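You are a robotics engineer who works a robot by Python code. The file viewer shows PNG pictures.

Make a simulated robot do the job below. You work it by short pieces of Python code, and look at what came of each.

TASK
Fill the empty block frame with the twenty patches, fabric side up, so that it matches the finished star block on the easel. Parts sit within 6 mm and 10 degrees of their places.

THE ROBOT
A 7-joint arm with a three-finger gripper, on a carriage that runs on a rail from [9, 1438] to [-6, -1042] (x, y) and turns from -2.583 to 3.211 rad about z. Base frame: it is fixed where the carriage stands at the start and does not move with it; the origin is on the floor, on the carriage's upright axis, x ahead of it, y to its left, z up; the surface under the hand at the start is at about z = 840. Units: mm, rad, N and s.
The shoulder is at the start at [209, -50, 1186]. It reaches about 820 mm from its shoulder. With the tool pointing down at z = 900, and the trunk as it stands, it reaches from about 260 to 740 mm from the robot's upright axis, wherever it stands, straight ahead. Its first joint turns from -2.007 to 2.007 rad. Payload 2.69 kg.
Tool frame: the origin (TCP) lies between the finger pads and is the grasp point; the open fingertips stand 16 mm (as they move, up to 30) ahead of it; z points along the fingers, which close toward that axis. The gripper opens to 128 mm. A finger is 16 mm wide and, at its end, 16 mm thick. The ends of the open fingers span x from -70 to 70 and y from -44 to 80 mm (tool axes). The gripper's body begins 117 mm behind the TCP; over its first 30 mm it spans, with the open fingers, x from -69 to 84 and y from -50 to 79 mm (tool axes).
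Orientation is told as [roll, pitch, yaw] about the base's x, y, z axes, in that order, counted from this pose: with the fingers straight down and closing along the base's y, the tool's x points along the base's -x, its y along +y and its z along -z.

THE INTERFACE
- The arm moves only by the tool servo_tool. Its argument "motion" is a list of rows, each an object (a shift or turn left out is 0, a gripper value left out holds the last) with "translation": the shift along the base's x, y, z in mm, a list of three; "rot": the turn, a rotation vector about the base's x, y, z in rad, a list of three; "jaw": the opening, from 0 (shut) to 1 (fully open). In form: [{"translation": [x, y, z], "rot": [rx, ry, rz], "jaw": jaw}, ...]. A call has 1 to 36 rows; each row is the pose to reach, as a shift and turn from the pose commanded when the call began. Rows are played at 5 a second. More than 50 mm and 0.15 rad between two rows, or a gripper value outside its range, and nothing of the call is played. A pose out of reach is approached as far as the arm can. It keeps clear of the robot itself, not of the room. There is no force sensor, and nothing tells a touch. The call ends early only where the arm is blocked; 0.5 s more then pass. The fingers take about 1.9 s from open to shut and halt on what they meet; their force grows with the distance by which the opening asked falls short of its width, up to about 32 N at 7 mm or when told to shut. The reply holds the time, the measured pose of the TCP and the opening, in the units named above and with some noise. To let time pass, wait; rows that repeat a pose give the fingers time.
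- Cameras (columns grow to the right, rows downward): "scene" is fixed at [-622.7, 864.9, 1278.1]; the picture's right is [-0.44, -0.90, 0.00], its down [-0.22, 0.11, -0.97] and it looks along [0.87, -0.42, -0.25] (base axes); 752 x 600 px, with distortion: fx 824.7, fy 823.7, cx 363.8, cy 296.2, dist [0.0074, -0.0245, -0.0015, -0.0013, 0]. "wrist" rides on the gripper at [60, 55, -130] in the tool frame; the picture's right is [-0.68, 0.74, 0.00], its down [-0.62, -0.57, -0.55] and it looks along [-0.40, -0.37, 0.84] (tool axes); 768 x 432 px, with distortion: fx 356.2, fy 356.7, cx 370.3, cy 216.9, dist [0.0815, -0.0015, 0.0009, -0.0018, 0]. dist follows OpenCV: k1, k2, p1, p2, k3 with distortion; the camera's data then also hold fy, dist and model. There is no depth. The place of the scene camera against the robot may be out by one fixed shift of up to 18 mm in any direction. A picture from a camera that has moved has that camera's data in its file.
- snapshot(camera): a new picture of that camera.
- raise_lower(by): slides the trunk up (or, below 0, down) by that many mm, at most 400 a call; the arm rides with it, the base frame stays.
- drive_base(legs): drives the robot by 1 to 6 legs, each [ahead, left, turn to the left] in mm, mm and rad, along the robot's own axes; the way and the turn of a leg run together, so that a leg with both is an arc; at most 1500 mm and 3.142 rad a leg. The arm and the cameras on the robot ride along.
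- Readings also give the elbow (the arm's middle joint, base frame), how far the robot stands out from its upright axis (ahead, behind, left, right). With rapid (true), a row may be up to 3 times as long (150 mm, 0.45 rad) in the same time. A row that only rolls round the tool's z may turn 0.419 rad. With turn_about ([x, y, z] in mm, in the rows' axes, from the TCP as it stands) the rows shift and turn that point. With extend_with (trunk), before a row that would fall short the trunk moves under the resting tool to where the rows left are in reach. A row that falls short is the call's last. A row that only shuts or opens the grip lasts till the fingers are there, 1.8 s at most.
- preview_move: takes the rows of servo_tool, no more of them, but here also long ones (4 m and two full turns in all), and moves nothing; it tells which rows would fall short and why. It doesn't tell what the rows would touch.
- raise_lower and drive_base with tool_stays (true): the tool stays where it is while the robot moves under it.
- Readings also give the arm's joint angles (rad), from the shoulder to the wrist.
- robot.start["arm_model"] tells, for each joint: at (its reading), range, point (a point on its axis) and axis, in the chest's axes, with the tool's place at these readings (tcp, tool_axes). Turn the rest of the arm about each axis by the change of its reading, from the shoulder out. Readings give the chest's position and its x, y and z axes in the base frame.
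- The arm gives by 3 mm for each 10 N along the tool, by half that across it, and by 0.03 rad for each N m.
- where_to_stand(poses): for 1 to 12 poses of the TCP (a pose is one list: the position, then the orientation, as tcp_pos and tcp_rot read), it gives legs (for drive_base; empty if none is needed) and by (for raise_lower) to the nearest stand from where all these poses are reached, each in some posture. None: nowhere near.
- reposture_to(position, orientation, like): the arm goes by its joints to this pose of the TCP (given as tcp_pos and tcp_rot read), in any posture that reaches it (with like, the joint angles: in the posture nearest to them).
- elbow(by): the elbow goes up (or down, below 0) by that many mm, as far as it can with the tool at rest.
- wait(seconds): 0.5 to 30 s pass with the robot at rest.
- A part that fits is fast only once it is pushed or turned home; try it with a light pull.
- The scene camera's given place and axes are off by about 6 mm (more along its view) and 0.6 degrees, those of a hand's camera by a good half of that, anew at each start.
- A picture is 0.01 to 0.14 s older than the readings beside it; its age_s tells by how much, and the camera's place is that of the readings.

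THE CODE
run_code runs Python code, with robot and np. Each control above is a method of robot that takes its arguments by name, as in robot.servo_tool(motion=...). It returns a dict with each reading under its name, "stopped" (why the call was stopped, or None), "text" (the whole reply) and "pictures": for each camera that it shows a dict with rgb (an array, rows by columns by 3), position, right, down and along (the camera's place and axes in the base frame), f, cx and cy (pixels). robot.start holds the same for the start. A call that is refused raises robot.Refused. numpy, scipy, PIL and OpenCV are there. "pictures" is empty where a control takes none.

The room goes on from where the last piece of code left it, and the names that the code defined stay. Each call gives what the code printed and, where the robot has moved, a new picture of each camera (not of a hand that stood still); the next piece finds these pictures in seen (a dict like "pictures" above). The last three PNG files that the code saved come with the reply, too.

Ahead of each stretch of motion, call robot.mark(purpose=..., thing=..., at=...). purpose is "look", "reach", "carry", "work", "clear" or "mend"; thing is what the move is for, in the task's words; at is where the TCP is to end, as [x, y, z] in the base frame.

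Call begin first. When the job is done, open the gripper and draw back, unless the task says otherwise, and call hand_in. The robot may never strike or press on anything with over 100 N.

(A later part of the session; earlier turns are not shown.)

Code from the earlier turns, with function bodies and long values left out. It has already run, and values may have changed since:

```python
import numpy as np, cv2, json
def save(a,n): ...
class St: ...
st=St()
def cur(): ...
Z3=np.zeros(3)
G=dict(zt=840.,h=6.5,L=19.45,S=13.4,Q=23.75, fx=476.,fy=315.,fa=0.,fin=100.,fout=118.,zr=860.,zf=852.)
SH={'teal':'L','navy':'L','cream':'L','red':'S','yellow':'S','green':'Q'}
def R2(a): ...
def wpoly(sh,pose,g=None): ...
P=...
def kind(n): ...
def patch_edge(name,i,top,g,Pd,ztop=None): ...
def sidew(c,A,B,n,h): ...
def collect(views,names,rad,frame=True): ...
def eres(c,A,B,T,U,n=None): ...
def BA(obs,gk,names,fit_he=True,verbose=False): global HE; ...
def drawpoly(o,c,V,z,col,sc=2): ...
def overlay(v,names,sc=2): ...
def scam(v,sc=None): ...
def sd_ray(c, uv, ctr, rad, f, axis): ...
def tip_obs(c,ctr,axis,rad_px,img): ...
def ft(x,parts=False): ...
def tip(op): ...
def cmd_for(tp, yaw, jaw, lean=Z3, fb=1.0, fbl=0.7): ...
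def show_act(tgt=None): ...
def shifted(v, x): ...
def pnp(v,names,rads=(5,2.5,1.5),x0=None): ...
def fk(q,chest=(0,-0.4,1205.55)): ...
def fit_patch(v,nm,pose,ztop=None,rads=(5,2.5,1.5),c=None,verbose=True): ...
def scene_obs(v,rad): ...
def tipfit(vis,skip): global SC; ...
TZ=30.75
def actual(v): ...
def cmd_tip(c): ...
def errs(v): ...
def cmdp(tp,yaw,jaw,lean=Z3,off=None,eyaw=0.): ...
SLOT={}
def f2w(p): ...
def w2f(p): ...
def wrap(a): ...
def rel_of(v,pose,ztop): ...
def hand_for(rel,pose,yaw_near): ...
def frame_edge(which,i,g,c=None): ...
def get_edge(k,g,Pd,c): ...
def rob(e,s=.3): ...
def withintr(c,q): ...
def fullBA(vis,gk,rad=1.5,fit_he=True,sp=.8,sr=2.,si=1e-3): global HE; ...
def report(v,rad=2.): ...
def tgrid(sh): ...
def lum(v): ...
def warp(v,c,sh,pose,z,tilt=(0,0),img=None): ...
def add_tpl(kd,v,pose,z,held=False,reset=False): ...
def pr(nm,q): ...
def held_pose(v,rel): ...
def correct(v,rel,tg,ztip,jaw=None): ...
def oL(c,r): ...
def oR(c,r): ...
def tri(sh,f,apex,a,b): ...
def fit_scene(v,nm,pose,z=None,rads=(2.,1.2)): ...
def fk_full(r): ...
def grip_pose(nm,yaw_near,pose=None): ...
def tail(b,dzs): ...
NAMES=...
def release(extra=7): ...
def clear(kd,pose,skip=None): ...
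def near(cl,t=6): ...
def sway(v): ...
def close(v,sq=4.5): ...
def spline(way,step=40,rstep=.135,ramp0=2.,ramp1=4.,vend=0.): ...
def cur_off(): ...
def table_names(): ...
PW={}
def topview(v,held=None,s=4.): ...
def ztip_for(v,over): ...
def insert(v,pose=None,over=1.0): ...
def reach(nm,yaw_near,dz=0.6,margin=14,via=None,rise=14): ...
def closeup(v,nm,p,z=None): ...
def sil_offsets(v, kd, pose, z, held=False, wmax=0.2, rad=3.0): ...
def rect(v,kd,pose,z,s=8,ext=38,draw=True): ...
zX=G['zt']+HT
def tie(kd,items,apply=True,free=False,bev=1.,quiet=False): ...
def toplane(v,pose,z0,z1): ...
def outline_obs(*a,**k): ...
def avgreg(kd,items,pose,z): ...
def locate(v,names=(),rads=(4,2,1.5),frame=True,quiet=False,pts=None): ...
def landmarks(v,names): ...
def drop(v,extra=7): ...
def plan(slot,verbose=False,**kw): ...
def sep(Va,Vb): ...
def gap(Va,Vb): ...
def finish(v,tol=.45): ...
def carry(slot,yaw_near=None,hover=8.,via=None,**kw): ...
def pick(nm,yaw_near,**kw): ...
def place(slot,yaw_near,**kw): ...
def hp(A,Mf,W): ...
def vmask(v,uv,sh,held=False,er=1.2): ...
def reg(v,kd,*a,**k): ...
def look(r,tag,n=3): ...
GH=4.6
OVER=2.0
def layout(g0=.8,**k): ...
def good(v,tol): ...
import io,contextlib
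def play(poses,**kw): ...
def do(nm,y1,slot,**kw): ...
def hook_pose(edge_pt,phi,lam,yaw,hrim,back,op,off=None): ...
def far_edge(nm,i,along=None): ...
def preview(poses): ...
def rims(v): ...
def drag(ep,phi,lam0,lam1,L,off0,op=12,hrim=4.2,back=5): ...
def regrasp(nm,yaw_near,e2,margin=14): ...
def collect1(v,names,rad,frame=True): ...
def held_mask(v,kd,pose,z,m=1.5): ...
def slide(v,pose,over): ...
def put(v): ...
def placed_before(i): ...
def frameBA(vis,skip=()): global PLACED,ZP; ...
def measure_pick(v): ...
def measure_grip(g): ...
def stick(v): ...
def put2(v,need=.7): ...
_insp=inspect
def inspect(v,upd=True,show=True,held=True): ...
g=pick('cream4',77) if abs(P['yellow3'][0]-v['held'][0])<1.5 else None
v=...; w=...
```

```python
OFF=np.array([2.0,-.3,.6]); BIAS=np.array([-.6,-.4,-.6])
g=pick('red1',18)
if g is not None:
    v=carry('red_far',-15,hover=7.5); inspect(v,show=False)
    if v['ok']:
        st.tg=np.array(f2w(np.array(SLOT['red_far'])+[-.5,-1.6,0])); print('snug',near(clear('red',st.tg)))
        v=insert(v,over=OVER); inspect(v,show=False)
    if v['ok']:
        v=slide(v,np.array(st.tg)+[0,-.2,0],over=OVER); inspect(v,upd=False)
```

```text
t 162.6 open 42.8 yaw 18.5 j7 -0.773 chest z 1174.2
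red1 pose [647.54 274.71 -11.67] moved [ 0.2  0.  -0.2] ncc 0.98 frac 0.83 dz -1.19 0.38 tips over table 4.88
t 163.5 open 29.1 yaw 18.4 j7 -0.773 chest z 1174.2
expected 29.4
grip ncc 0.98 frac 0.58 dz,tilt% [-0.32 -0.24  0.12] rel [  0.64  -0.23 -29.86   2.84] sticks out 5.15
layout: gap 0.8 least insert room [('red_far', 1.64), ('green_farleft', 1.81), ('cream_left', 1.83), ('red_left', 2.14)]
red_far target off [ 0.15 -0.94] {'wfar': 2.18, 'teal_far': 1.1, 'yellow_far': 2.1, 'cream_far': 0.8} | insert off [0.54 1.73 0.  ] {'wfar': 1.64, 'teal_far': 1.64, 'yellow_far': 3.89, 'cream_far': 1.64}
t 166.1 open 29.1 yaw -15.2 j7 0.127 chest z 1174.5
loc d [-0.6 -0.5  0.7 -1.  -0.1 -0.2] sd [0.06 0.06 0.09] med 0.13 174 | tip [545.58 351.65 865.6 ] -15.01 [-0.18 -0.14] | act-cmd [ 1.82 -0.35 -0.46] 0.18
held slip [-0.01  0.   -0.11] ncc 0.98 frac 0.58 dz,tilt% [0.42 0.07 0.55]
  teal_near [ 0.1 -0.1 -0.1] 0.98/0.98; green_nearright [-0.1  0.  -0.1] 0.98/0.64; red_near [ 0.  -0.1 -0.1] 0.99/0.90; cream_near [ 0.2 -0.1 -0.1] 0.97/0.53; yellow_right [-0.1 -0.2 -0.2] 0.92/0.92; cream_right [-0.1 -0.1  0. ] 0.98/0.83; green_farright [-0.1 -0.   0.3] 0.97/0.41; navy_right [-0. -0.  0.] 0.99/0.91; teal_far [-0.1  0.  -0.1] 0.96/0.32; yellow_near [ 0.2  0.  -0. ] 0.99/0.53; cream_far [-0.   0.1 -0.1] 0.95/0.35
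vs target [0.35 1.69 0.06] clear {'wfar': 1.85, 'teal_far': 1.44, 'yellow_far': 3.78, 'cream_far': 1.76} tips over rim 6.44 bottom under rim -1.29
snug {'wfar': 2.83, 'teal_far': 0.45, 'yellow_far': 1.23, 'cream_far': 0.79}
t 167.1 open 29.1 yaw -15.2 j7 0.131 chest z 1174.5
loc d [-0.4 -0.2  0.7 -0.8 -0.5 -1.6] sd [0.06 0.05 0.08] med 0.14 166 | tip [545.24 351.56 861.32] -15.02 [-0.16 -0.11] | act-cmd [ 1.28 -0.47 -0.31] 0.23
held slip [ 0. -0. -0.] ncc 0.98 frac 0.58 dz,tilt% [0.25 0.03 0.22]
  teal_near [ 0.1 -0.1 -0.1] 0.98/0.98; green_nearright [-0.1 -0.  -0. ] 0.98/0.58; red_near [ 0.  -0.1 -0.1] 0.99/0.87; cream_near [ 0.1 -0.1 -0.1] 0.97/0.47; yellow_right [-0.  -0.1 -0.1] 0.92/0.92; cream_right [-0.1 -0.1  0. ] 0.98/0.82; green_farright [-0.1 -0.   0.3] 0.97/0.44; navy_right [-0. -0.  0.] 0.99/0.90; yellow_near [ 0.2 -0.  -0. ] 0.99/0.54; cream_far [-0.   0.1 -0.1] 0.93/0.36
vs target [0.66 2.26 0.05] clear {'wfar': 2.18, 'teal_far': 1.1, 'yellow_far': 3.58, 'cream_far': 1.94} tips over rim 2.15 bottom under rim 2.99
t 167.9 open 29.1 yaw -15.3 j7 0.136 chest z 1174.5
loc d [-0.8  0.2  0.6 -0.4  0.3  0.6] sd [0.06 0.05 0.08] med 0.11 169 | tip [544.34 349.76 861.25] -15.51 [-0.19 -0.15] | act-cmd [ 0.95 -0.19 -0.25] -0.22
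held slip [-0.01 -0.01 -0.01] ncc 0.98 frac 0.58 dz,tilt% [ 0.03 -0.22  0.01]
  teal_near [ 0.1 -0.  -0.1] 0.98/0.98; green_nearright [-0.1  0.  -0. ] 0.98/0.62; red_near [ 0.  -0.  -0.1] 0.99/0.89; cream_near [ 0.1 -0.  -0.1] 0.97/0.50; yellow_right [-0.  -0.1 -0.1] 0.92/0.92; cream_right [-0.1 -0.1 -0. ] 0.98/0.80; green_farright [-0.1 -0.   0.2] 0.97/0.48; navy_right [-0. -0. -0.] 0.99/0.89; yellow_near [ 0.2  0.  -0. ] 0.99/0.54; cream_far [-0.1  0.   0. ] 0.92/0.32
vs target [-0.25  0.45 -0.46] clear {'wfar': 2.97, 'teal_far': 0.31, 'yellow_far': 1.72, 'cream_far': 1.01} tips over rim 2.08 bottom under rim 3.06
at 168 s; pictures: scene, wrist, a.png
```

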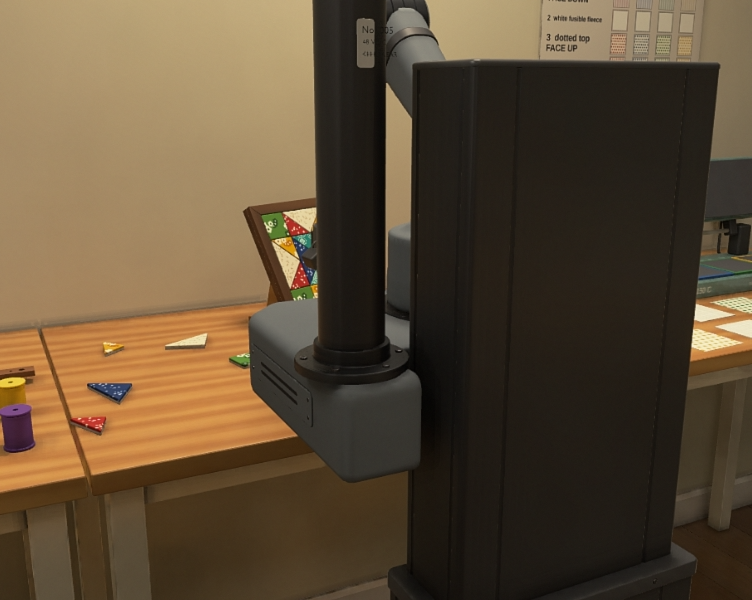

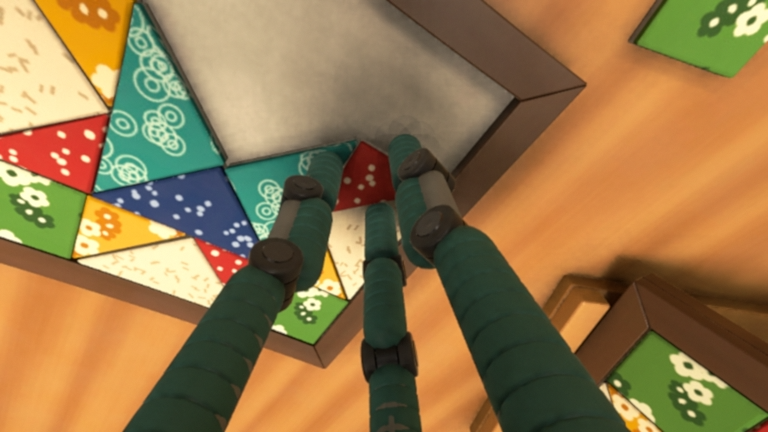

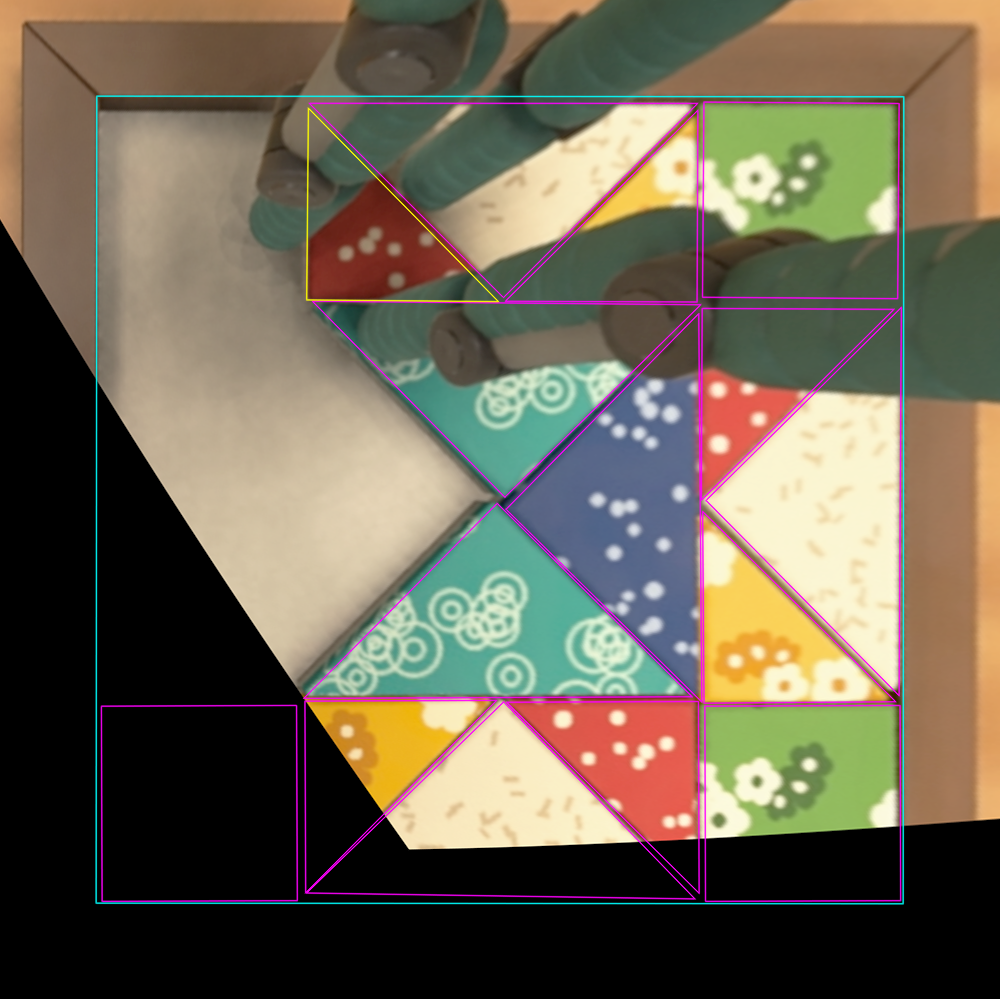

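```python
w=drop(v)
OFF=np.array([1.5,-.3,.4])
g=pick('navy2',20) if abs(P['red1'][0]-v['held'][0])<1.5 else None
if g is not None:
    v=carry('navy_left',0,hover=7.5,g0=.5); inspect(v,show=False)
    if v['ok']: w=put(v)
```

```text
t 168.5 open 36.0 yaw -15.3 j7 0.136 chest z 1174.5
loc d [-0.8  0.   0.6 -0.4  0.2  0.5] sd [0.06 0.05 0.08] med 0.11 174 | tip [544.27 349.55 861.27] -15.52 [-0.19 -0.15] | act-cmd [ 0.88 -0.39 -0.23] -0.23
landed shift [-0.01 -0.22  0.2 ] ncc 0.98 frac 0.72 | 6dof [ 0.1  -0.39 -0.24] dz,tilt% [-0.47 -2.06 -1.54] ncc 0.984
clear {'wfar': 3.03, 'teal_far': 0.25, 'yellow_far': 1.44, 'cream_far': 0.98}
t 171.8 open 55.3 yaw 19.8 j7 0.035 chest z 1174.5
navy2 pose [586.55 709.69 109.73] moved [ 0.5  0.8 -0. ] ncc 0.99 frac 0.88 dz -1.05 0.13 tips over table 6.66
t 172.7 open 41.7 yaw 19.5 j7 0.045 chest z 1174.5
expected 41.8
grip ncc 0.98 frac 0.75 dz,tilt% [ 0.1   0.21 -0.14] rel [ 0.11  0.55 89.02  3.46] sticks out 4.34
layout: gap 0.5 least insert room [('green_farleft', 1.98), ('cream_left', 2.05), ('yellow_left', 2.16), ('navy_left', 2.17)]
navy_left target off [ 0.88 -1.17] {'teal_near': 0.5, 'navy_right': 3.11, 'teal_far': 0.51, 'yellow_near': 2.65, 'red_far': 0.5} | insert off [-0.04  2.4   0.  ] {'teal_near': 2.17, 'teal_far': 2.25, 'yellow_near': 3.23, 'green_nearleft': 3.7, 'red_far': 2.17}
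t 176.2 open 41.7 yaw 0.9 j7 -0.086 chest z 1177.7
loc d [-0.4 -0.1 -0.4 -0.6 -0.1  0.8] sd [0.05 0.04 0.05] med 0.08 212 | tip [481.8  344.41 865.61] 0.9 [ 0.02 -0.19] | act-cmd [ 1.59 -1.06 -0.84] -0.03
held slip [-0.01 -0.01 -0.01] ncc 0.98 frac 0.75 dz,tilt% [ 0.37 -0.26  0.62]
  teal_near [-0.  -0.1 -0. ] 0.96/0.56; green_nearright [-0.  -0.  -0.1] 0.99/0.98; red_near [-0.  -0.1  0. ] 0.99/0.95; cream_near [ 0.  -0.1  0. ] 0.98/0.89; yellow_right [-0.  -0.1 -0. ] 0.92/0.77; red_right [-0.1 -0.1 -0.1] 0.97/0.61; green_farright [-0.1 -0.1 -0. ] 0.96/0.91; teal_far [-0.2 -0.1  0. ] 0.96/0.47; yellow_near [ 0.1 -0.1  0. ] 0.99/0.87
vs target [ 0.03  1.63 -0.04] clear {'teal_near': 1.67, 'navy_right': 4.28, 'teal_far': 1.66, 'yellow_near': 2.94, 'green_nearleft': 3.9, 'red_far': 1.53} tips over rim 6.26 bottom under rim -1.92
t 177.0 open 41.7 yaw 1.0 j7 -0.079 chest z 1177.7
loc d [-0.1 -0.3 -0.5  0.1 -0.5  0.2] sd [0.05 0.04 0.05] med 0.09 209 | tip [481.51 345.53 862.77] 0.87 [ 0.04 -0.26] | act-cmd [ 1.37 -0.71  0.78] -0.11
held slip [-0.   -0.01 -0.01] ncc 0.98 frac 0.75 dz,tilt% [0.25 0.06 0.36]
  teal_near [-0.  -0.1 -0. ] 0.97/0.55; green_nearright [-0. -0. -0.] 0.99/0.98; red_near [-0.  -0.1  0. ] 0.99/0.95; cream_near [ 0.  -0.1  0. ] 0.98/0.89; yellow_right [-0.  -0.1 -0. ] 0.93/0.75; red_right [-0.1 -0.1 -0.1] 0.97/0.65; green_farright [-0.  -0.1 -0. ] 0.96/0.92; teal_far [-0.1 -0.1  0.1] 0.97/0.51; yellow_near [ 0.1 -0.1 -0. ] 0.99/0.88
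vs target [-0.26  2.74 -0.08] clear {'teal_near': 2.25, 'navy_right': 4.91, 'teal_far': 2.67, 'yellow_near': 3.35, 'green_nearleft': 3.51, 'red_far': 2.5} tips over rim 3.42 bottom under rim 0.92
t 177.9 open 41.7 yaw 1.0 j7 -0.086 chest z 1177.8
loc d [-0.2 -0.9 -0.6 -0.1 -0.6 -1.4] sd [0.05 0.04 0.05] med 0.08 209 | tip [481.55 343.23 860.81] 0.9 [ 0.06 -0.27] | act-cmd [ 1.19 -0.68  0.02] -0.14
held slip [-0.   -0.   -0.01] ncc 0.98 frac 0.75 dz,tilt% [0.2  0.18 0.19]
  teal_near [-0.1 -0.1 -0. ] 0.97/0.53; green_nearright [-0. -0. -0.] 0.99/0.98; red_near [ 0.  -0.1  0. ] 0.99/0.95; cream_near [ 0.  -0.1  0. ] 0.98/0.89; yellow_right [-0.  -0.1 -0. ] 0.93/0.74; red_right [-0.1 -0.1 -0. ] 0.97/0.68; green_farright [-0. -0. -0.] 0.97/0.90; teal_far [-0.1 -0.   0.1] 0.97/0.47; yellow_near [ 0.  -0.1  0. ] 0.99/0.86
vs target [-0.23  0.44 -0.06] clear {'teal_near': 0.67, 'navy_right': 3.25, 'teal_far': 0.99, 'yellow_near': 2.42, 'green_nearleft': 4.11, 'red_far': 0.87} tips over rim 1.45 bottom under rim 2.88
t 178.5 open 48.4 yaw 1.0 j7 -0.084 chest z 1177.7
loc d [-0.1 -0.5 -0.4 -0.3 -0.4  0.6] sd [0.05 0.04 0.05] med 0.07 219 | tip [481.65 343.23 860.86] 0.88 [ 0.04 -0.27] | act-cmd [ 1.29 -0.68  0.07] -0.16
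landed shift [ 0.12 -0.05  0.05] ncc 0.98 frac 0.82 | 6dof [ 0.07 -0.01  0.06] dz,tilt% [ 0.17  0.16 -0.63] ncc 0.984
clear {'teal_near': 0.73, 'navy_right': 3.31, 'teal_far': 0.86, 'yellow_near': 2.52, 'green_nearleft': 4.24, 'red_far': 0.79}
at 179 s; pictures: scene, wrist, a.png
```

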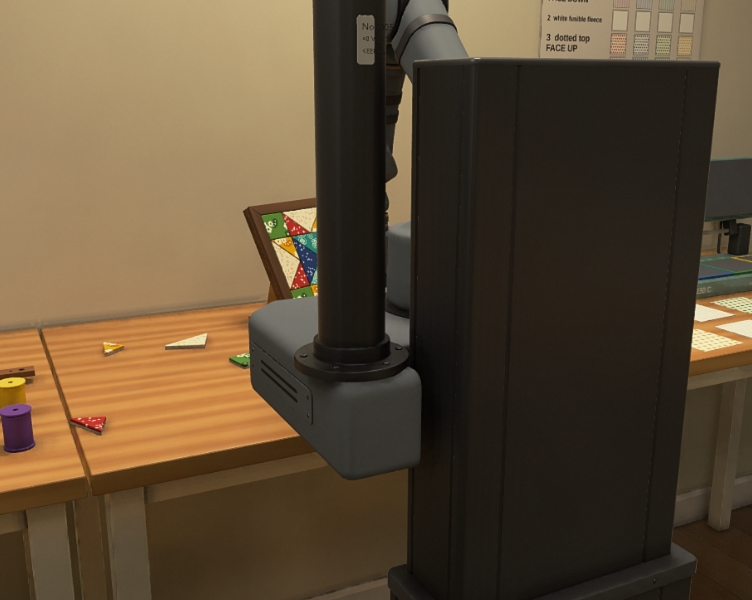

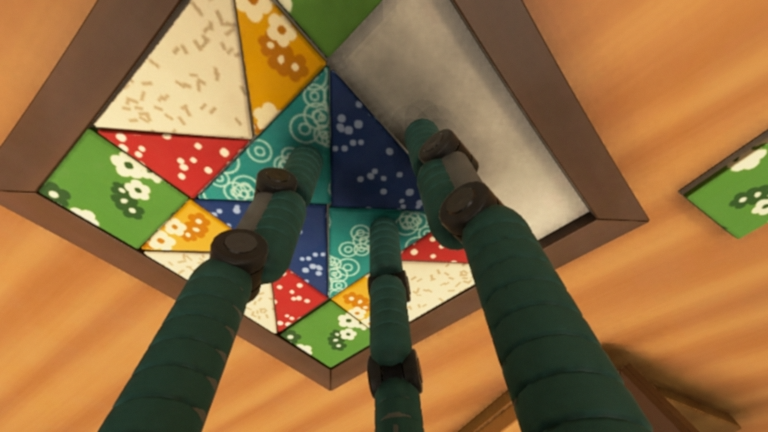

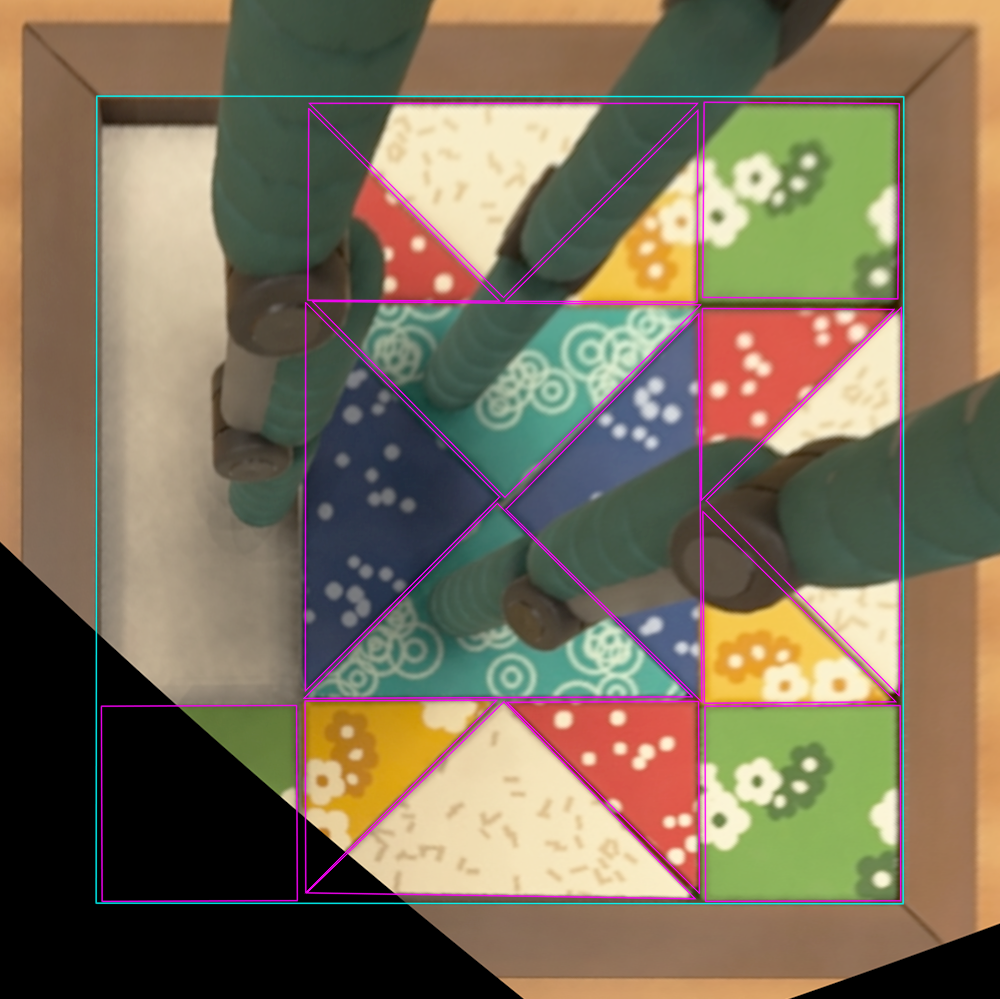

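```python
BIAS=np.array([-.8,-.6,-1.1])
_i2=inspect
def inspect(v,upd=True,show=True,held=True):
    with contextlib.redirect_stdout(io.StringIO()) as f: _i2(v,upd,show,held)
    for l in f.getvalue().splitlines():
        if l.startswith('  ') and '[' in l and 'MOVED' not in l:
            big=[x for x in l.strip().split('; ') if max(abs(float(a)) for a in x[x.index('[')+1:x.index(']')].split())>=.3 or float(x.split()[-1].split('/')[0])<.85]
            if big: print('  changed:',big)
        elif l.strip(): print(l)
g=pick('red4',28)
if g is not None:
    v=carry('red_left',-45,hover=7.5,g0=.6); inspect(v,show=False)
    if v['ok']: w=put(v)
```

```text
t 182.0 open 43.0 yaw 27.8 j7 0.237 chest z 1178.2
red4 pose [469.04 756.24 117.83] moved [-0.3  0.7  0. ] ncc 0.99 frac 0.83 dz -0.32 0.26 tips over table 6.56
t 182.9 open 29.5 yaw 27.8 j7 0.243 chest z 1178.2
expected 29.4
grip ncc 0.97 frac 0.67 dz,tilt% [-0.87  0.41  0.3 ] rel [ 0.62  0.66 90.33  3.61] sticks out 4.37
layout: gap 0.6 least insert room [('green_farleft', 1.85), ('cream_left', 1.85), ('red_left', 2.15), ('yellow_left', 2.16)]
red_left target off [-0.1  -0.43] {'wleft': 2.76, 'teal_near': 1.21, 'yellow_near': 1.69, 'green_nearleft': 1.92, 'navy_left': 1.54} | insert off [1.01 0.61 0.  ] {'wleft': 2.15, 'teal_near': 2.15, 'yellow_near': 2.77, 'green_nearleft': 2.94, 'navy_left': 2.15}
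t 186.7 open 29.5 yaw -45.4 j7 0.883 chest z 1176.6
loc d [-1.7 -0.1  0.6 -1.1 -0.2  0.7] sd [0.07 0.06 0.07] med 0.07 207 | tip [445.08 379.18 866.63] -45.1 [-0.2  -0.03] | act-cmd [ 0.91 -1.16  0.35] 0.28
held slip [-0.04  0.01  0.02] ncc 0.98 frac 0.68 dz,tilt% [-0.01 -1.43 -0.42]
vs target [ 0.38 -0.24  0.3 ] clear {'wleft': 3.08, 'teal_near': 1.08, 'yellow_near': 1.72, 'green_nearleft': 2.34, 'navy_left': 1.24} tips over rim 7.45 bottom under rim -3.09
t 187.5 open 29.5 yaw -45.7 j7 0.901 chest z 1176.6
loc d [-2.2 -0.5  0.3 -1.1  0.4  1.4] sd [0.06 0.06 0.07] med 0.07 205 | tip [445.7  380.38 860.81] -45.64 [-0.17 -0.03] | act-cmd [ 0.9  -0.82  0.18] 0.04
held slip [-0.    0.    0.02] ncc 0.98 frac 0.68 dz,tilt% [-0.24 -1.   -0.57]
vs target [ 1.    0.95 -0.22] clear {'wleft': 1.76, 'teal_near': 2.46, 'yellow_near': 3.04, 'green_nearleft': 2.87, 'navy_left': 2.37} tips over rim 1.63 bottom under rim 2.74
t 188.0 open 29.5 yaw -45.5 j7 0.899 chest z 1176.6
loc d [-1.8 -0.5  0.5 -0.4 -0.2 -0.2] sd [0.06 0.06 0.07] med 0.06 203 | tip [445.   379.94 860.69] -45.57 [-0.18 -0.04] | act-cmd [ 1.04 -0.44 -0.25] -0.08
held slip [-0.01  0.   -0.  ] ncc 0.98 frac 0.68 dz,tilt% [ 0.03 -1.24 -0.28]
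vs target [ 0.29  0.51 -0.16] clear {'wleft': 2.21, 'teal_near': 1.8, 'yellow_near': 2.3, 'green_nearleft': 2.17, 'navy_left': 1.97} tips over rim 1.51 bottom under rim 2.86
t 188.6 open 36.4 yaw -45.5 j7 0.899 chest z 1176.6
loc d [-1.9 -0.7  0.6 -0.2 -0.2 -0.6] sd [0.06 0.06 0.07] med 0.05 212 | tip [444.92 379.68 860.78] -45.6 [-0.17 -0.04] | act-cmd [ 0.96 -0.7  -0.16] -0.11
landed shift [ 0.26 -0.37  1.61] ncc 0.98 frac 0.76 | 6dof [ 0.26 -0.41  1.63] dz,tilt% [-0.07  0.26 -0.03] ncc 0.985
clear {'wleft': 2.99, 'teal_near': 1.45, 'yellow_near': 2.14, 'green_nearleft': 1.82, 'navy_left': 1.35}
at 189 s; pictures: scene, wrist, a.png
```

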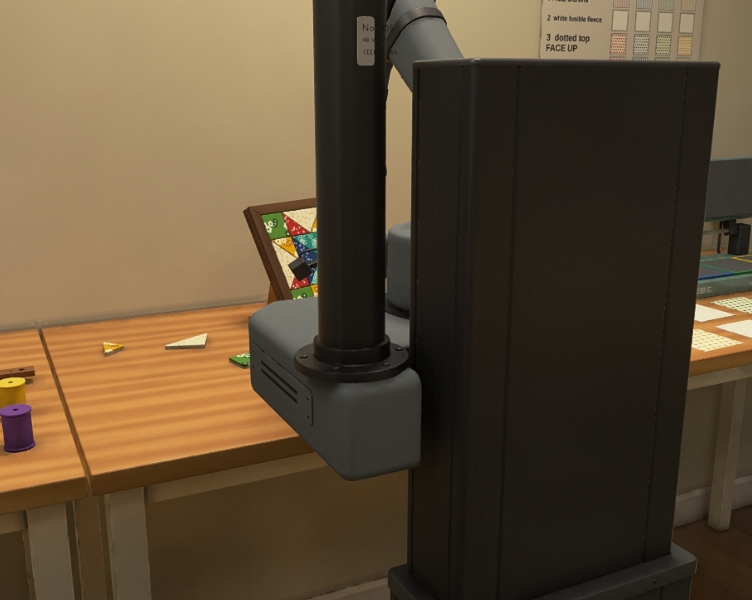

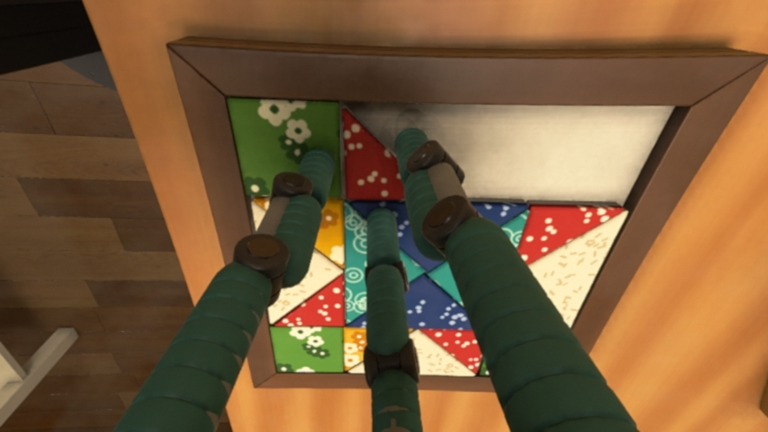

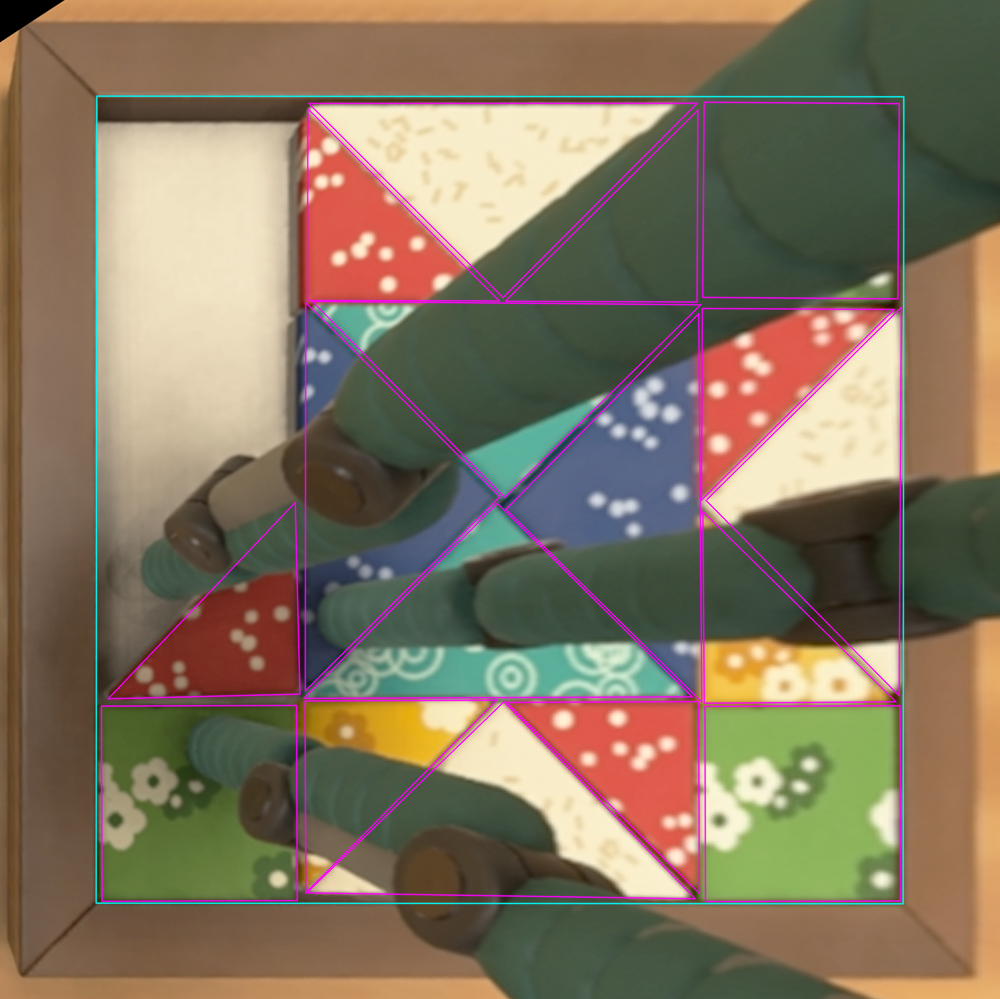

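```python
def hook_rows(b,via=None):
    a=cur(); bh=(b[0]+[0,0,7],)+b[1:]; d=b[0][:2]-a[0][:2]; u=np.r_[d/np.linalg.norm(d),0]; dy=b[1]-a[1]
    mid=np.r_[(a[0][:2]+b[0][:2])/2 if via is None else via,926]
    way=[a,(a[0]+[0,0,14],a[1],Z3,a[3]),(a[0]+u*40+[0,0,31],a[1]+dy*.1,Z3,b[3]),(mid,a[1]+dy*.6,b[2]*.4,b[3]),(b[0]-u*25+[0,0,40],b[1],b[2]*.95,b[3]),(b[0]+[0,0,20],)+b[1:],bh]
    rows=spline(way,ramp1=5.); return [(p,y,l,(a[3] if i<2 else b[3])) for i,(p,y,l,_) in enumerate(rows)]
P['cream3']=[762.8,544.7,26.2]; st.nm='cream3'; OFF=np.array([1.3,-.6,.4])
ep,phi,V=far_edge('cream3',0); e2=R2(phi)@[1,0]
b=hook_pose(ep,phi,19,phi-90,4.2,7,24); rows=hook_rows(b,via=[615,480])
dr=[hook_pose(ep-e2*s_,phi,19-10*s_/56,phi-90,4.2,0,24) for s_ in np.linspace(0,56,4)]
c_,y_,w_=grip_pose('cream3',-64,[*(np.array(P['cream3'][:2])-e2*54),26.2])
t=preview(rows+[b]+dr+[cmdp(np.r_[c_,860],y_,.4),cmdp(np.r_[c_,843],y_,.4)]); print(len(rows),t)
if t.startswith('every'):
    robot.mark(purpose='reach',thing=NAMES['cream'],at=[float(x) for x in b[0]])
    r=play(rows); v=look(r,'hook_cream3'); print(errs(v)[0])
    q=reg(v,'cream',P['cream3'],zX,held=True,search=4,asr=2.5); pr('cream3',q); q4=reg(v,'cream',q['pose'],zX,held=True,dof=4); pr('4',q4); print(rims(v))
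```

```text
16 every row is in reach
t 192.2 open 24.2 yaw -63.8 j7 0.998 chest z 1176.3
[ 3.20561156 -0.4353562  -0.05985003]
cream3 (array([766.78, 544.76,  26.07]), 'ncc', np.float64(0.93), 'frac', np.float64(0.17), 'sd', array([0.05, 0.07, 0.14]))
4 (array([766.75, 544.26,  26.18,  -1.03]), 'ncc', np.float64(0.94), 'frac', np.float64(0.17), 'sd', array([0.05, 0.29, 0.15, 0.57]))
[[815.5 569.9  20.5]
 [782.3 573.   10.7]
 [797.6 541.7  10.7]]
at 192 s; pictures: scene, wrist
```

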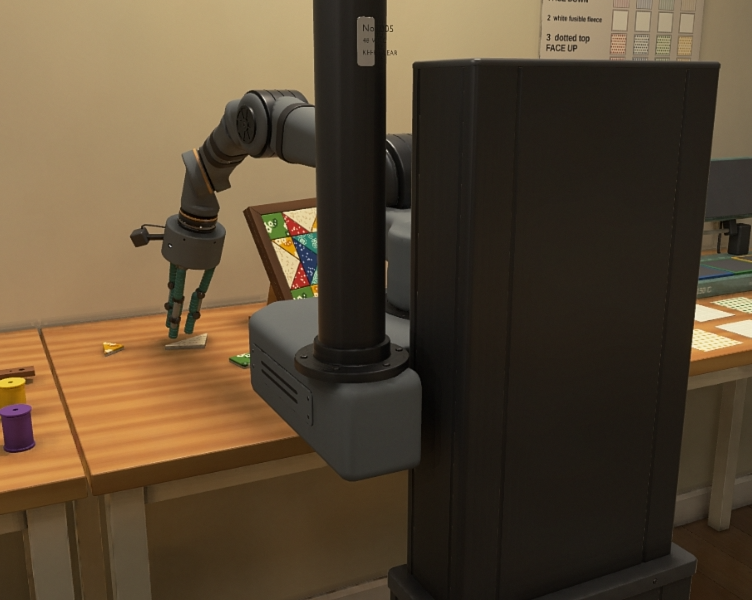

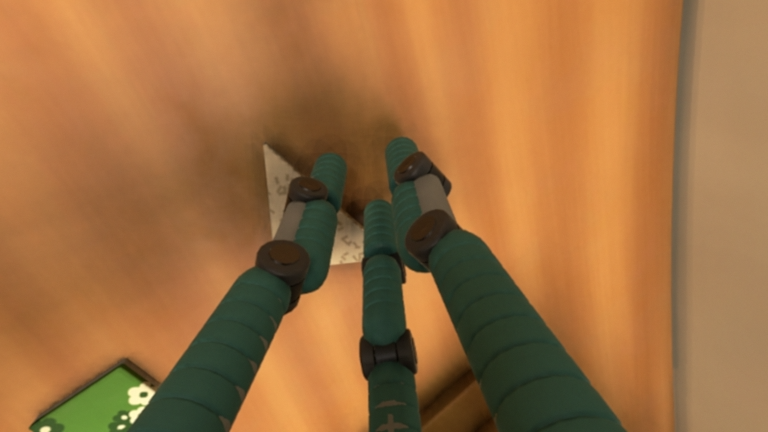

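```python
P['cream3']=[float(x) for x in q['pose']]
ep,phi,V=far_edge('cream3',0); e2=R2(phi)@[1,0]
print(ep,phi,V)
L=58
pend=np.array(P['cream3'])-np.r_[e2*L,0]
print('pred',pend,'dist',np.hypot(pend[0]-61,pend[1]-450))
print('green3',wpoly(SH['green'],P['green3']).round(1)); print('cream after',wpoly(SH['cream'],pend).round(1))
sv=P['cream3']; P['cream3']=list(pend); print(grip_pose('cream3',-64)); P['cream3']=sv
print(errs(v))
```

```text
[784.84354941 553.59714055] 26.06899339924954 [[806.17892587 509.98649776]
 [763.50817294 597.20778334]
 [741.23290662 532.26176409]]
pred [714.68002926 519.27145717  26.0689934 ] dist 657.3401824227277
green3 [[612.7 457. ]
 [660.3 468. ]
 [649.3 515.6]
 [601.7 504.6]]
cream after [[754.1 484.5]
 [711.4 571.7]
 [689.1 506.8]]
(array([714.16492428, 519.01945541]), np.float64(-63.931006600750486), 41.366887999999996)
(array([ 3.20561156, -0.4353562 , -0.05985003]), np.float64(1.1815598856300298), array([ 0.00106676, -0.00068683, -0.02219679]))
at 192 s; pictures: none, as the robot has not moved
```

```python
r=drag(ep,phi,19,9,L,errs(v)[0]-[0,0,.3],op=24)
v=look(r,'dragged_cream3'); print(errs(v)); print(rims(v))
q=reg(v,'cream',list(pend),G['zX'] if 'zX' in G else 846.0,search=6,held=True)
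print(q['pose'],q['ncc'],q['frac'])
save(closeup(v,'cream3',q['pose'],846.0),'a.png')
```

```text
t 194.2 open 24.2 yaw -63.8 j7 0.997 chest z 1176.3
(array([ 2.49649824, -1.08479682,  0.98877561]), np.float64(0.1389743675640176), array([ 0.00037431, -0.00263975, -0.00499862]))
[[761.1 541.    9.5]
 [726.7 543.5   4.7]
 [742.  512.2   4.7]]
[np.float64(716.5325103103763), np.float64(517.8288133315879), np.float64(26.13369194439161)] 0.9501422483117073 0.17666974453678055
Traceback (most recent call last):
  File "code82", line 5, in <module>
    save(closeup(v,'cream3',q['pose'],846.0),'a.png')
    ~~~~^^^^^^^^^^^^^^^^^^^^^^^^^^^^^^^^^^^^^^^^^^^^^
  File "code2", line 35, in save
    def save(a,n): Image.fromarray(a).save(n)
                   ~~~~~~~~~~~~~~~^^^
AttributeError: 'NoneType' object has no attribute '__array_interface__'
at 194 s; pictures: scene, wrist, a.png
```

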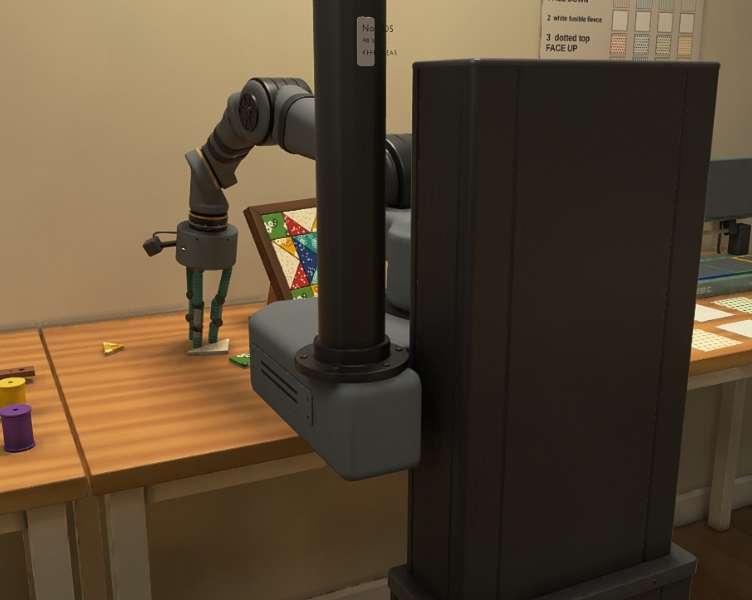

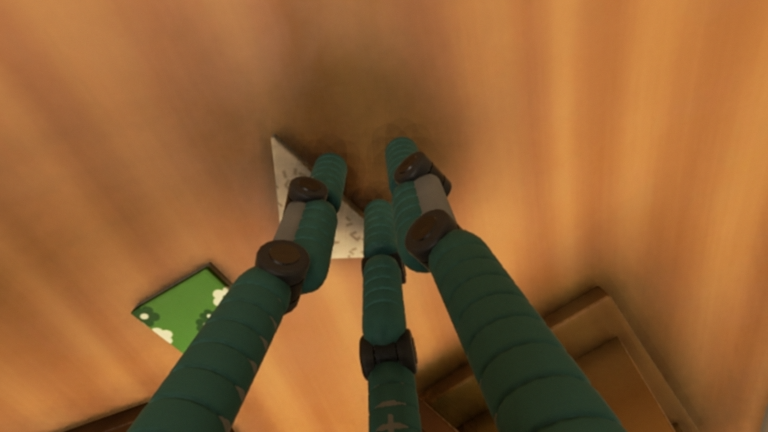

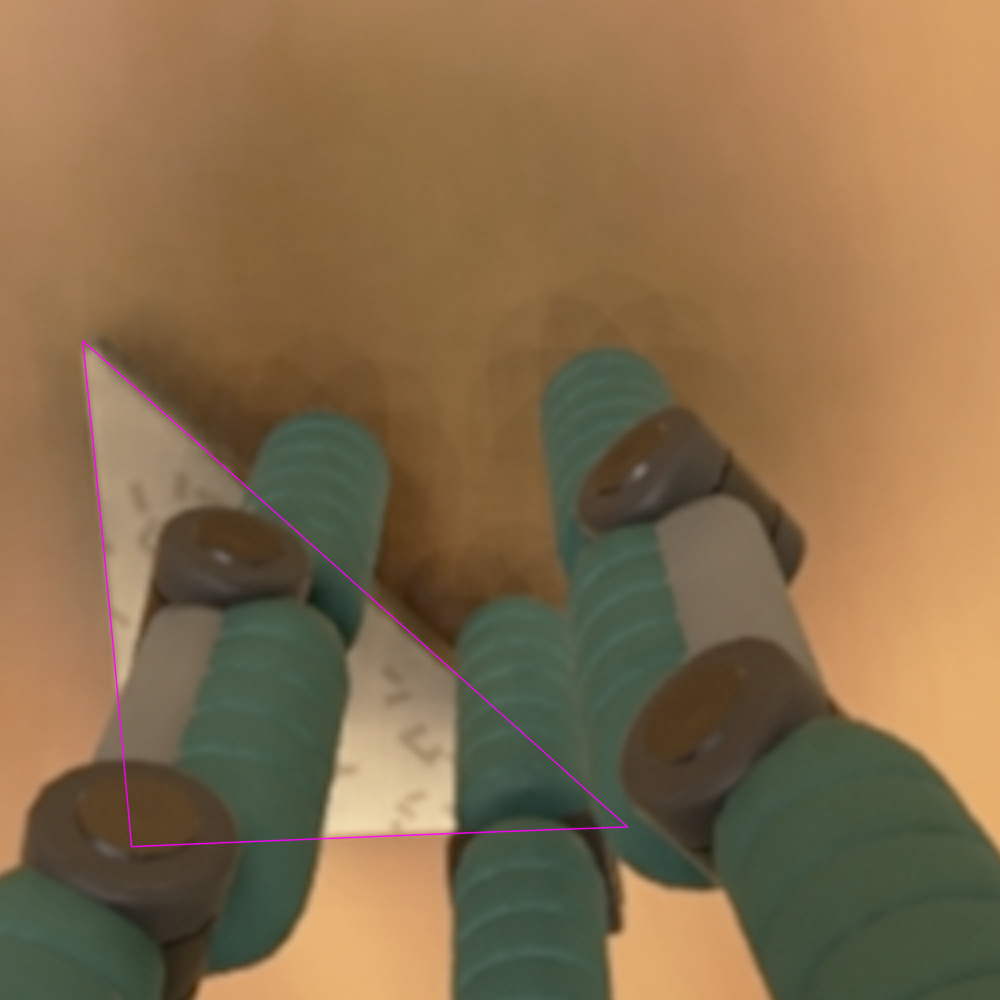

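```python
P['cream3']=[float(x) for x in q['pose']]
c,yw,w=grip_pose('cream3',-64); j=(w+14)/128
b=cmdp(np.r_[c,G['zt']+GH+.6-(TZ-tip(w))],yw,j)
print(preview([(b[0]+[0,0,15],)+b[1:],b]))
print(plan('cream_left'))
```

```text
every row is in reach
layout: gap 0.8 least insert room [('green_farleft', 1.85), ('cream_left', 1.85), ('yellow_left', 2.15)]
cream_left target off [0.15 0.67] {'wleft': 0.8, 'green_nearleft': 3.26, 'navy_left': 2.9, 'red_left': 0.82} | insert off [ 2.51 -1.05  0.  ] {'wleft': 1.85, 'navy_left': 1.85, 'red_left': 1.85}
(array([481.18007842, 395.17029551,  89.9520647 ]), array([483.68520884, 394.1191357 ,  89.9520647 ]))
at 194 s; pictures: scene, wrist
```

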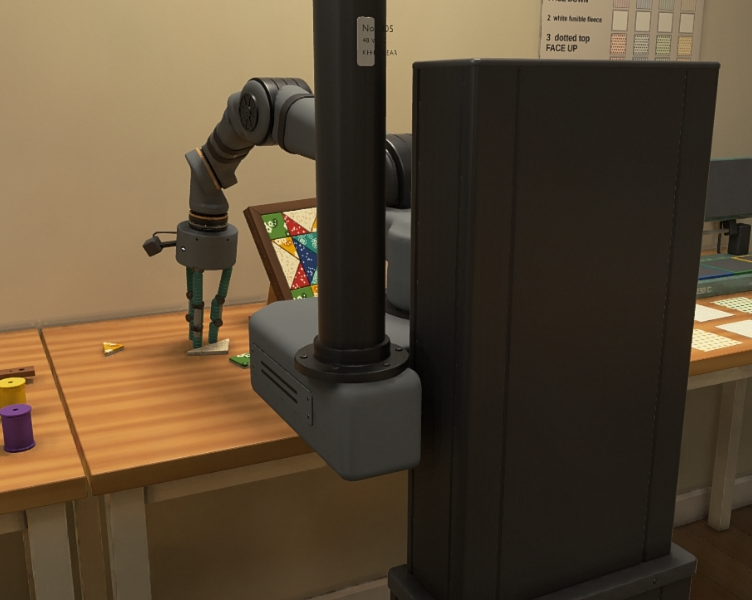

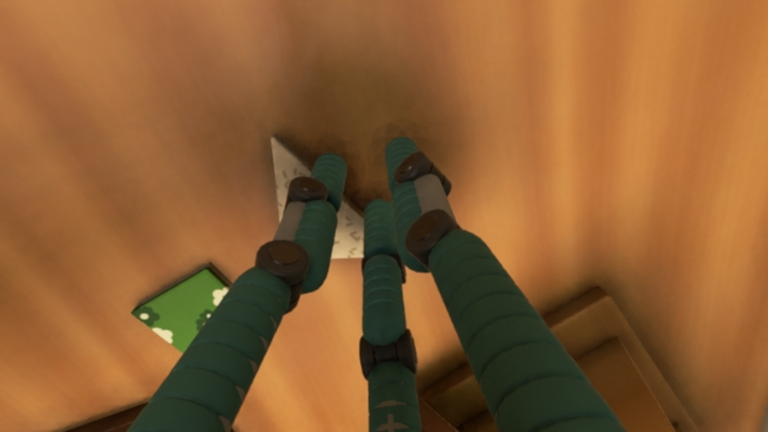

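```python
g=regrasp('cream3',-64,e2)
print(g is not None, st.rel)
```

```text
t 195.9 open 55.1 yaw -63.9 j7 0.923 chest z 1176.3
cream3 pose [713.8  518.19  26.3 ] moved [-2.7  0.4  0.2] ncc 0.97 frac 0.86 dz -0.86 0.13 tips over table 5.33
t 196.7 open 41.2 yaw -63.7 j7 0.935 chest z 1176.3
expected 41.8
grip ncc 0.95 frac 0.71 dz,tilt% [-0.39 -0.48 -0.46] rel [ 0.19  0.62 90.23  3.23] sticks out 4.57
True [np.float64(0.190646132534341), np.float64(0.6231490101479017), np.float64(90.23370366030332), np.float64(3.2269334315235483)]
at 197 s; pictures: scene, wrist
```

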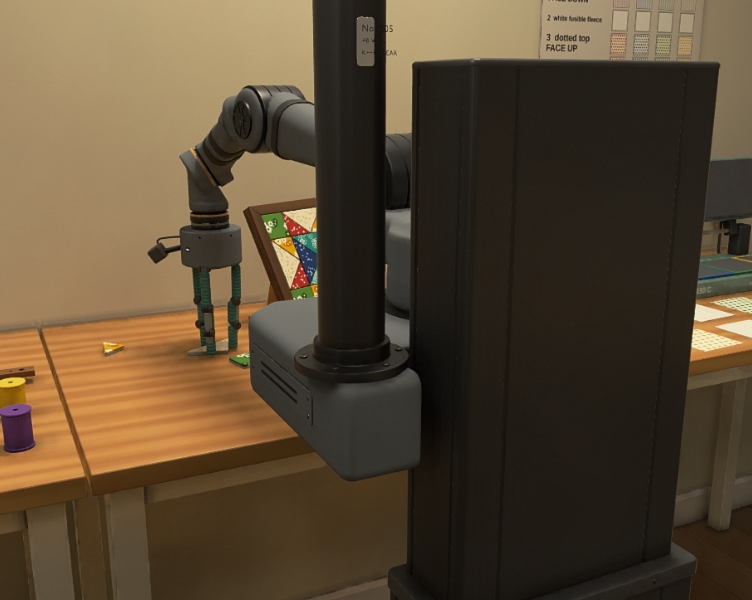

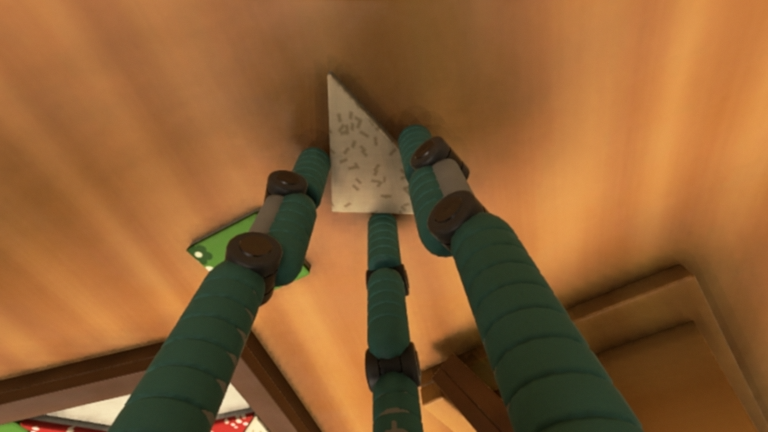

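```python
v=carry('cream_left',0,hover=7.5,g0=.6); inspect(v)
```

```text
layout: gap 0.6 least insert room [('green_farleft', 1.85), ('cream_left', 1.85), ('yellow_left', 2.15)]
cream_left target off [0.23 0.78] {'wleft': 0.69, 'green_nearleft': 3.36, 'navy_left': 3.01, 'red_left': 0.95} | insert off [ 2.43 -1.16  0.  ] {'wleft': 1.85, 'navy_left': 1.85, 'red_left': 1.85}
t 200.1 open 41.2 yaw -0.3 j7 0.058 chest z 1174.7
Traceback (most recent call last):
  File "code85", line 1, in <module>
    v=carry('cream_left',0,hover=7.5,g0=.6); inspect(v)
                                             ~~~~~~~^^^
  File "code78", line 5, in inspect
    with contextlib.redirect_stdout(io.StringIO()) as f: _i2(v,upd,show,held)
                                                         ~~~^^^^^^^^^^^^^^^^^
  File "code74", line 5, in inspect
    _insp(v,upd,show,held)
    ~~~~~^^^^^^^^^^^^^^^^^
TypeError: 'module' object is not callable
at 200 s; pictures: scene, wrist
```

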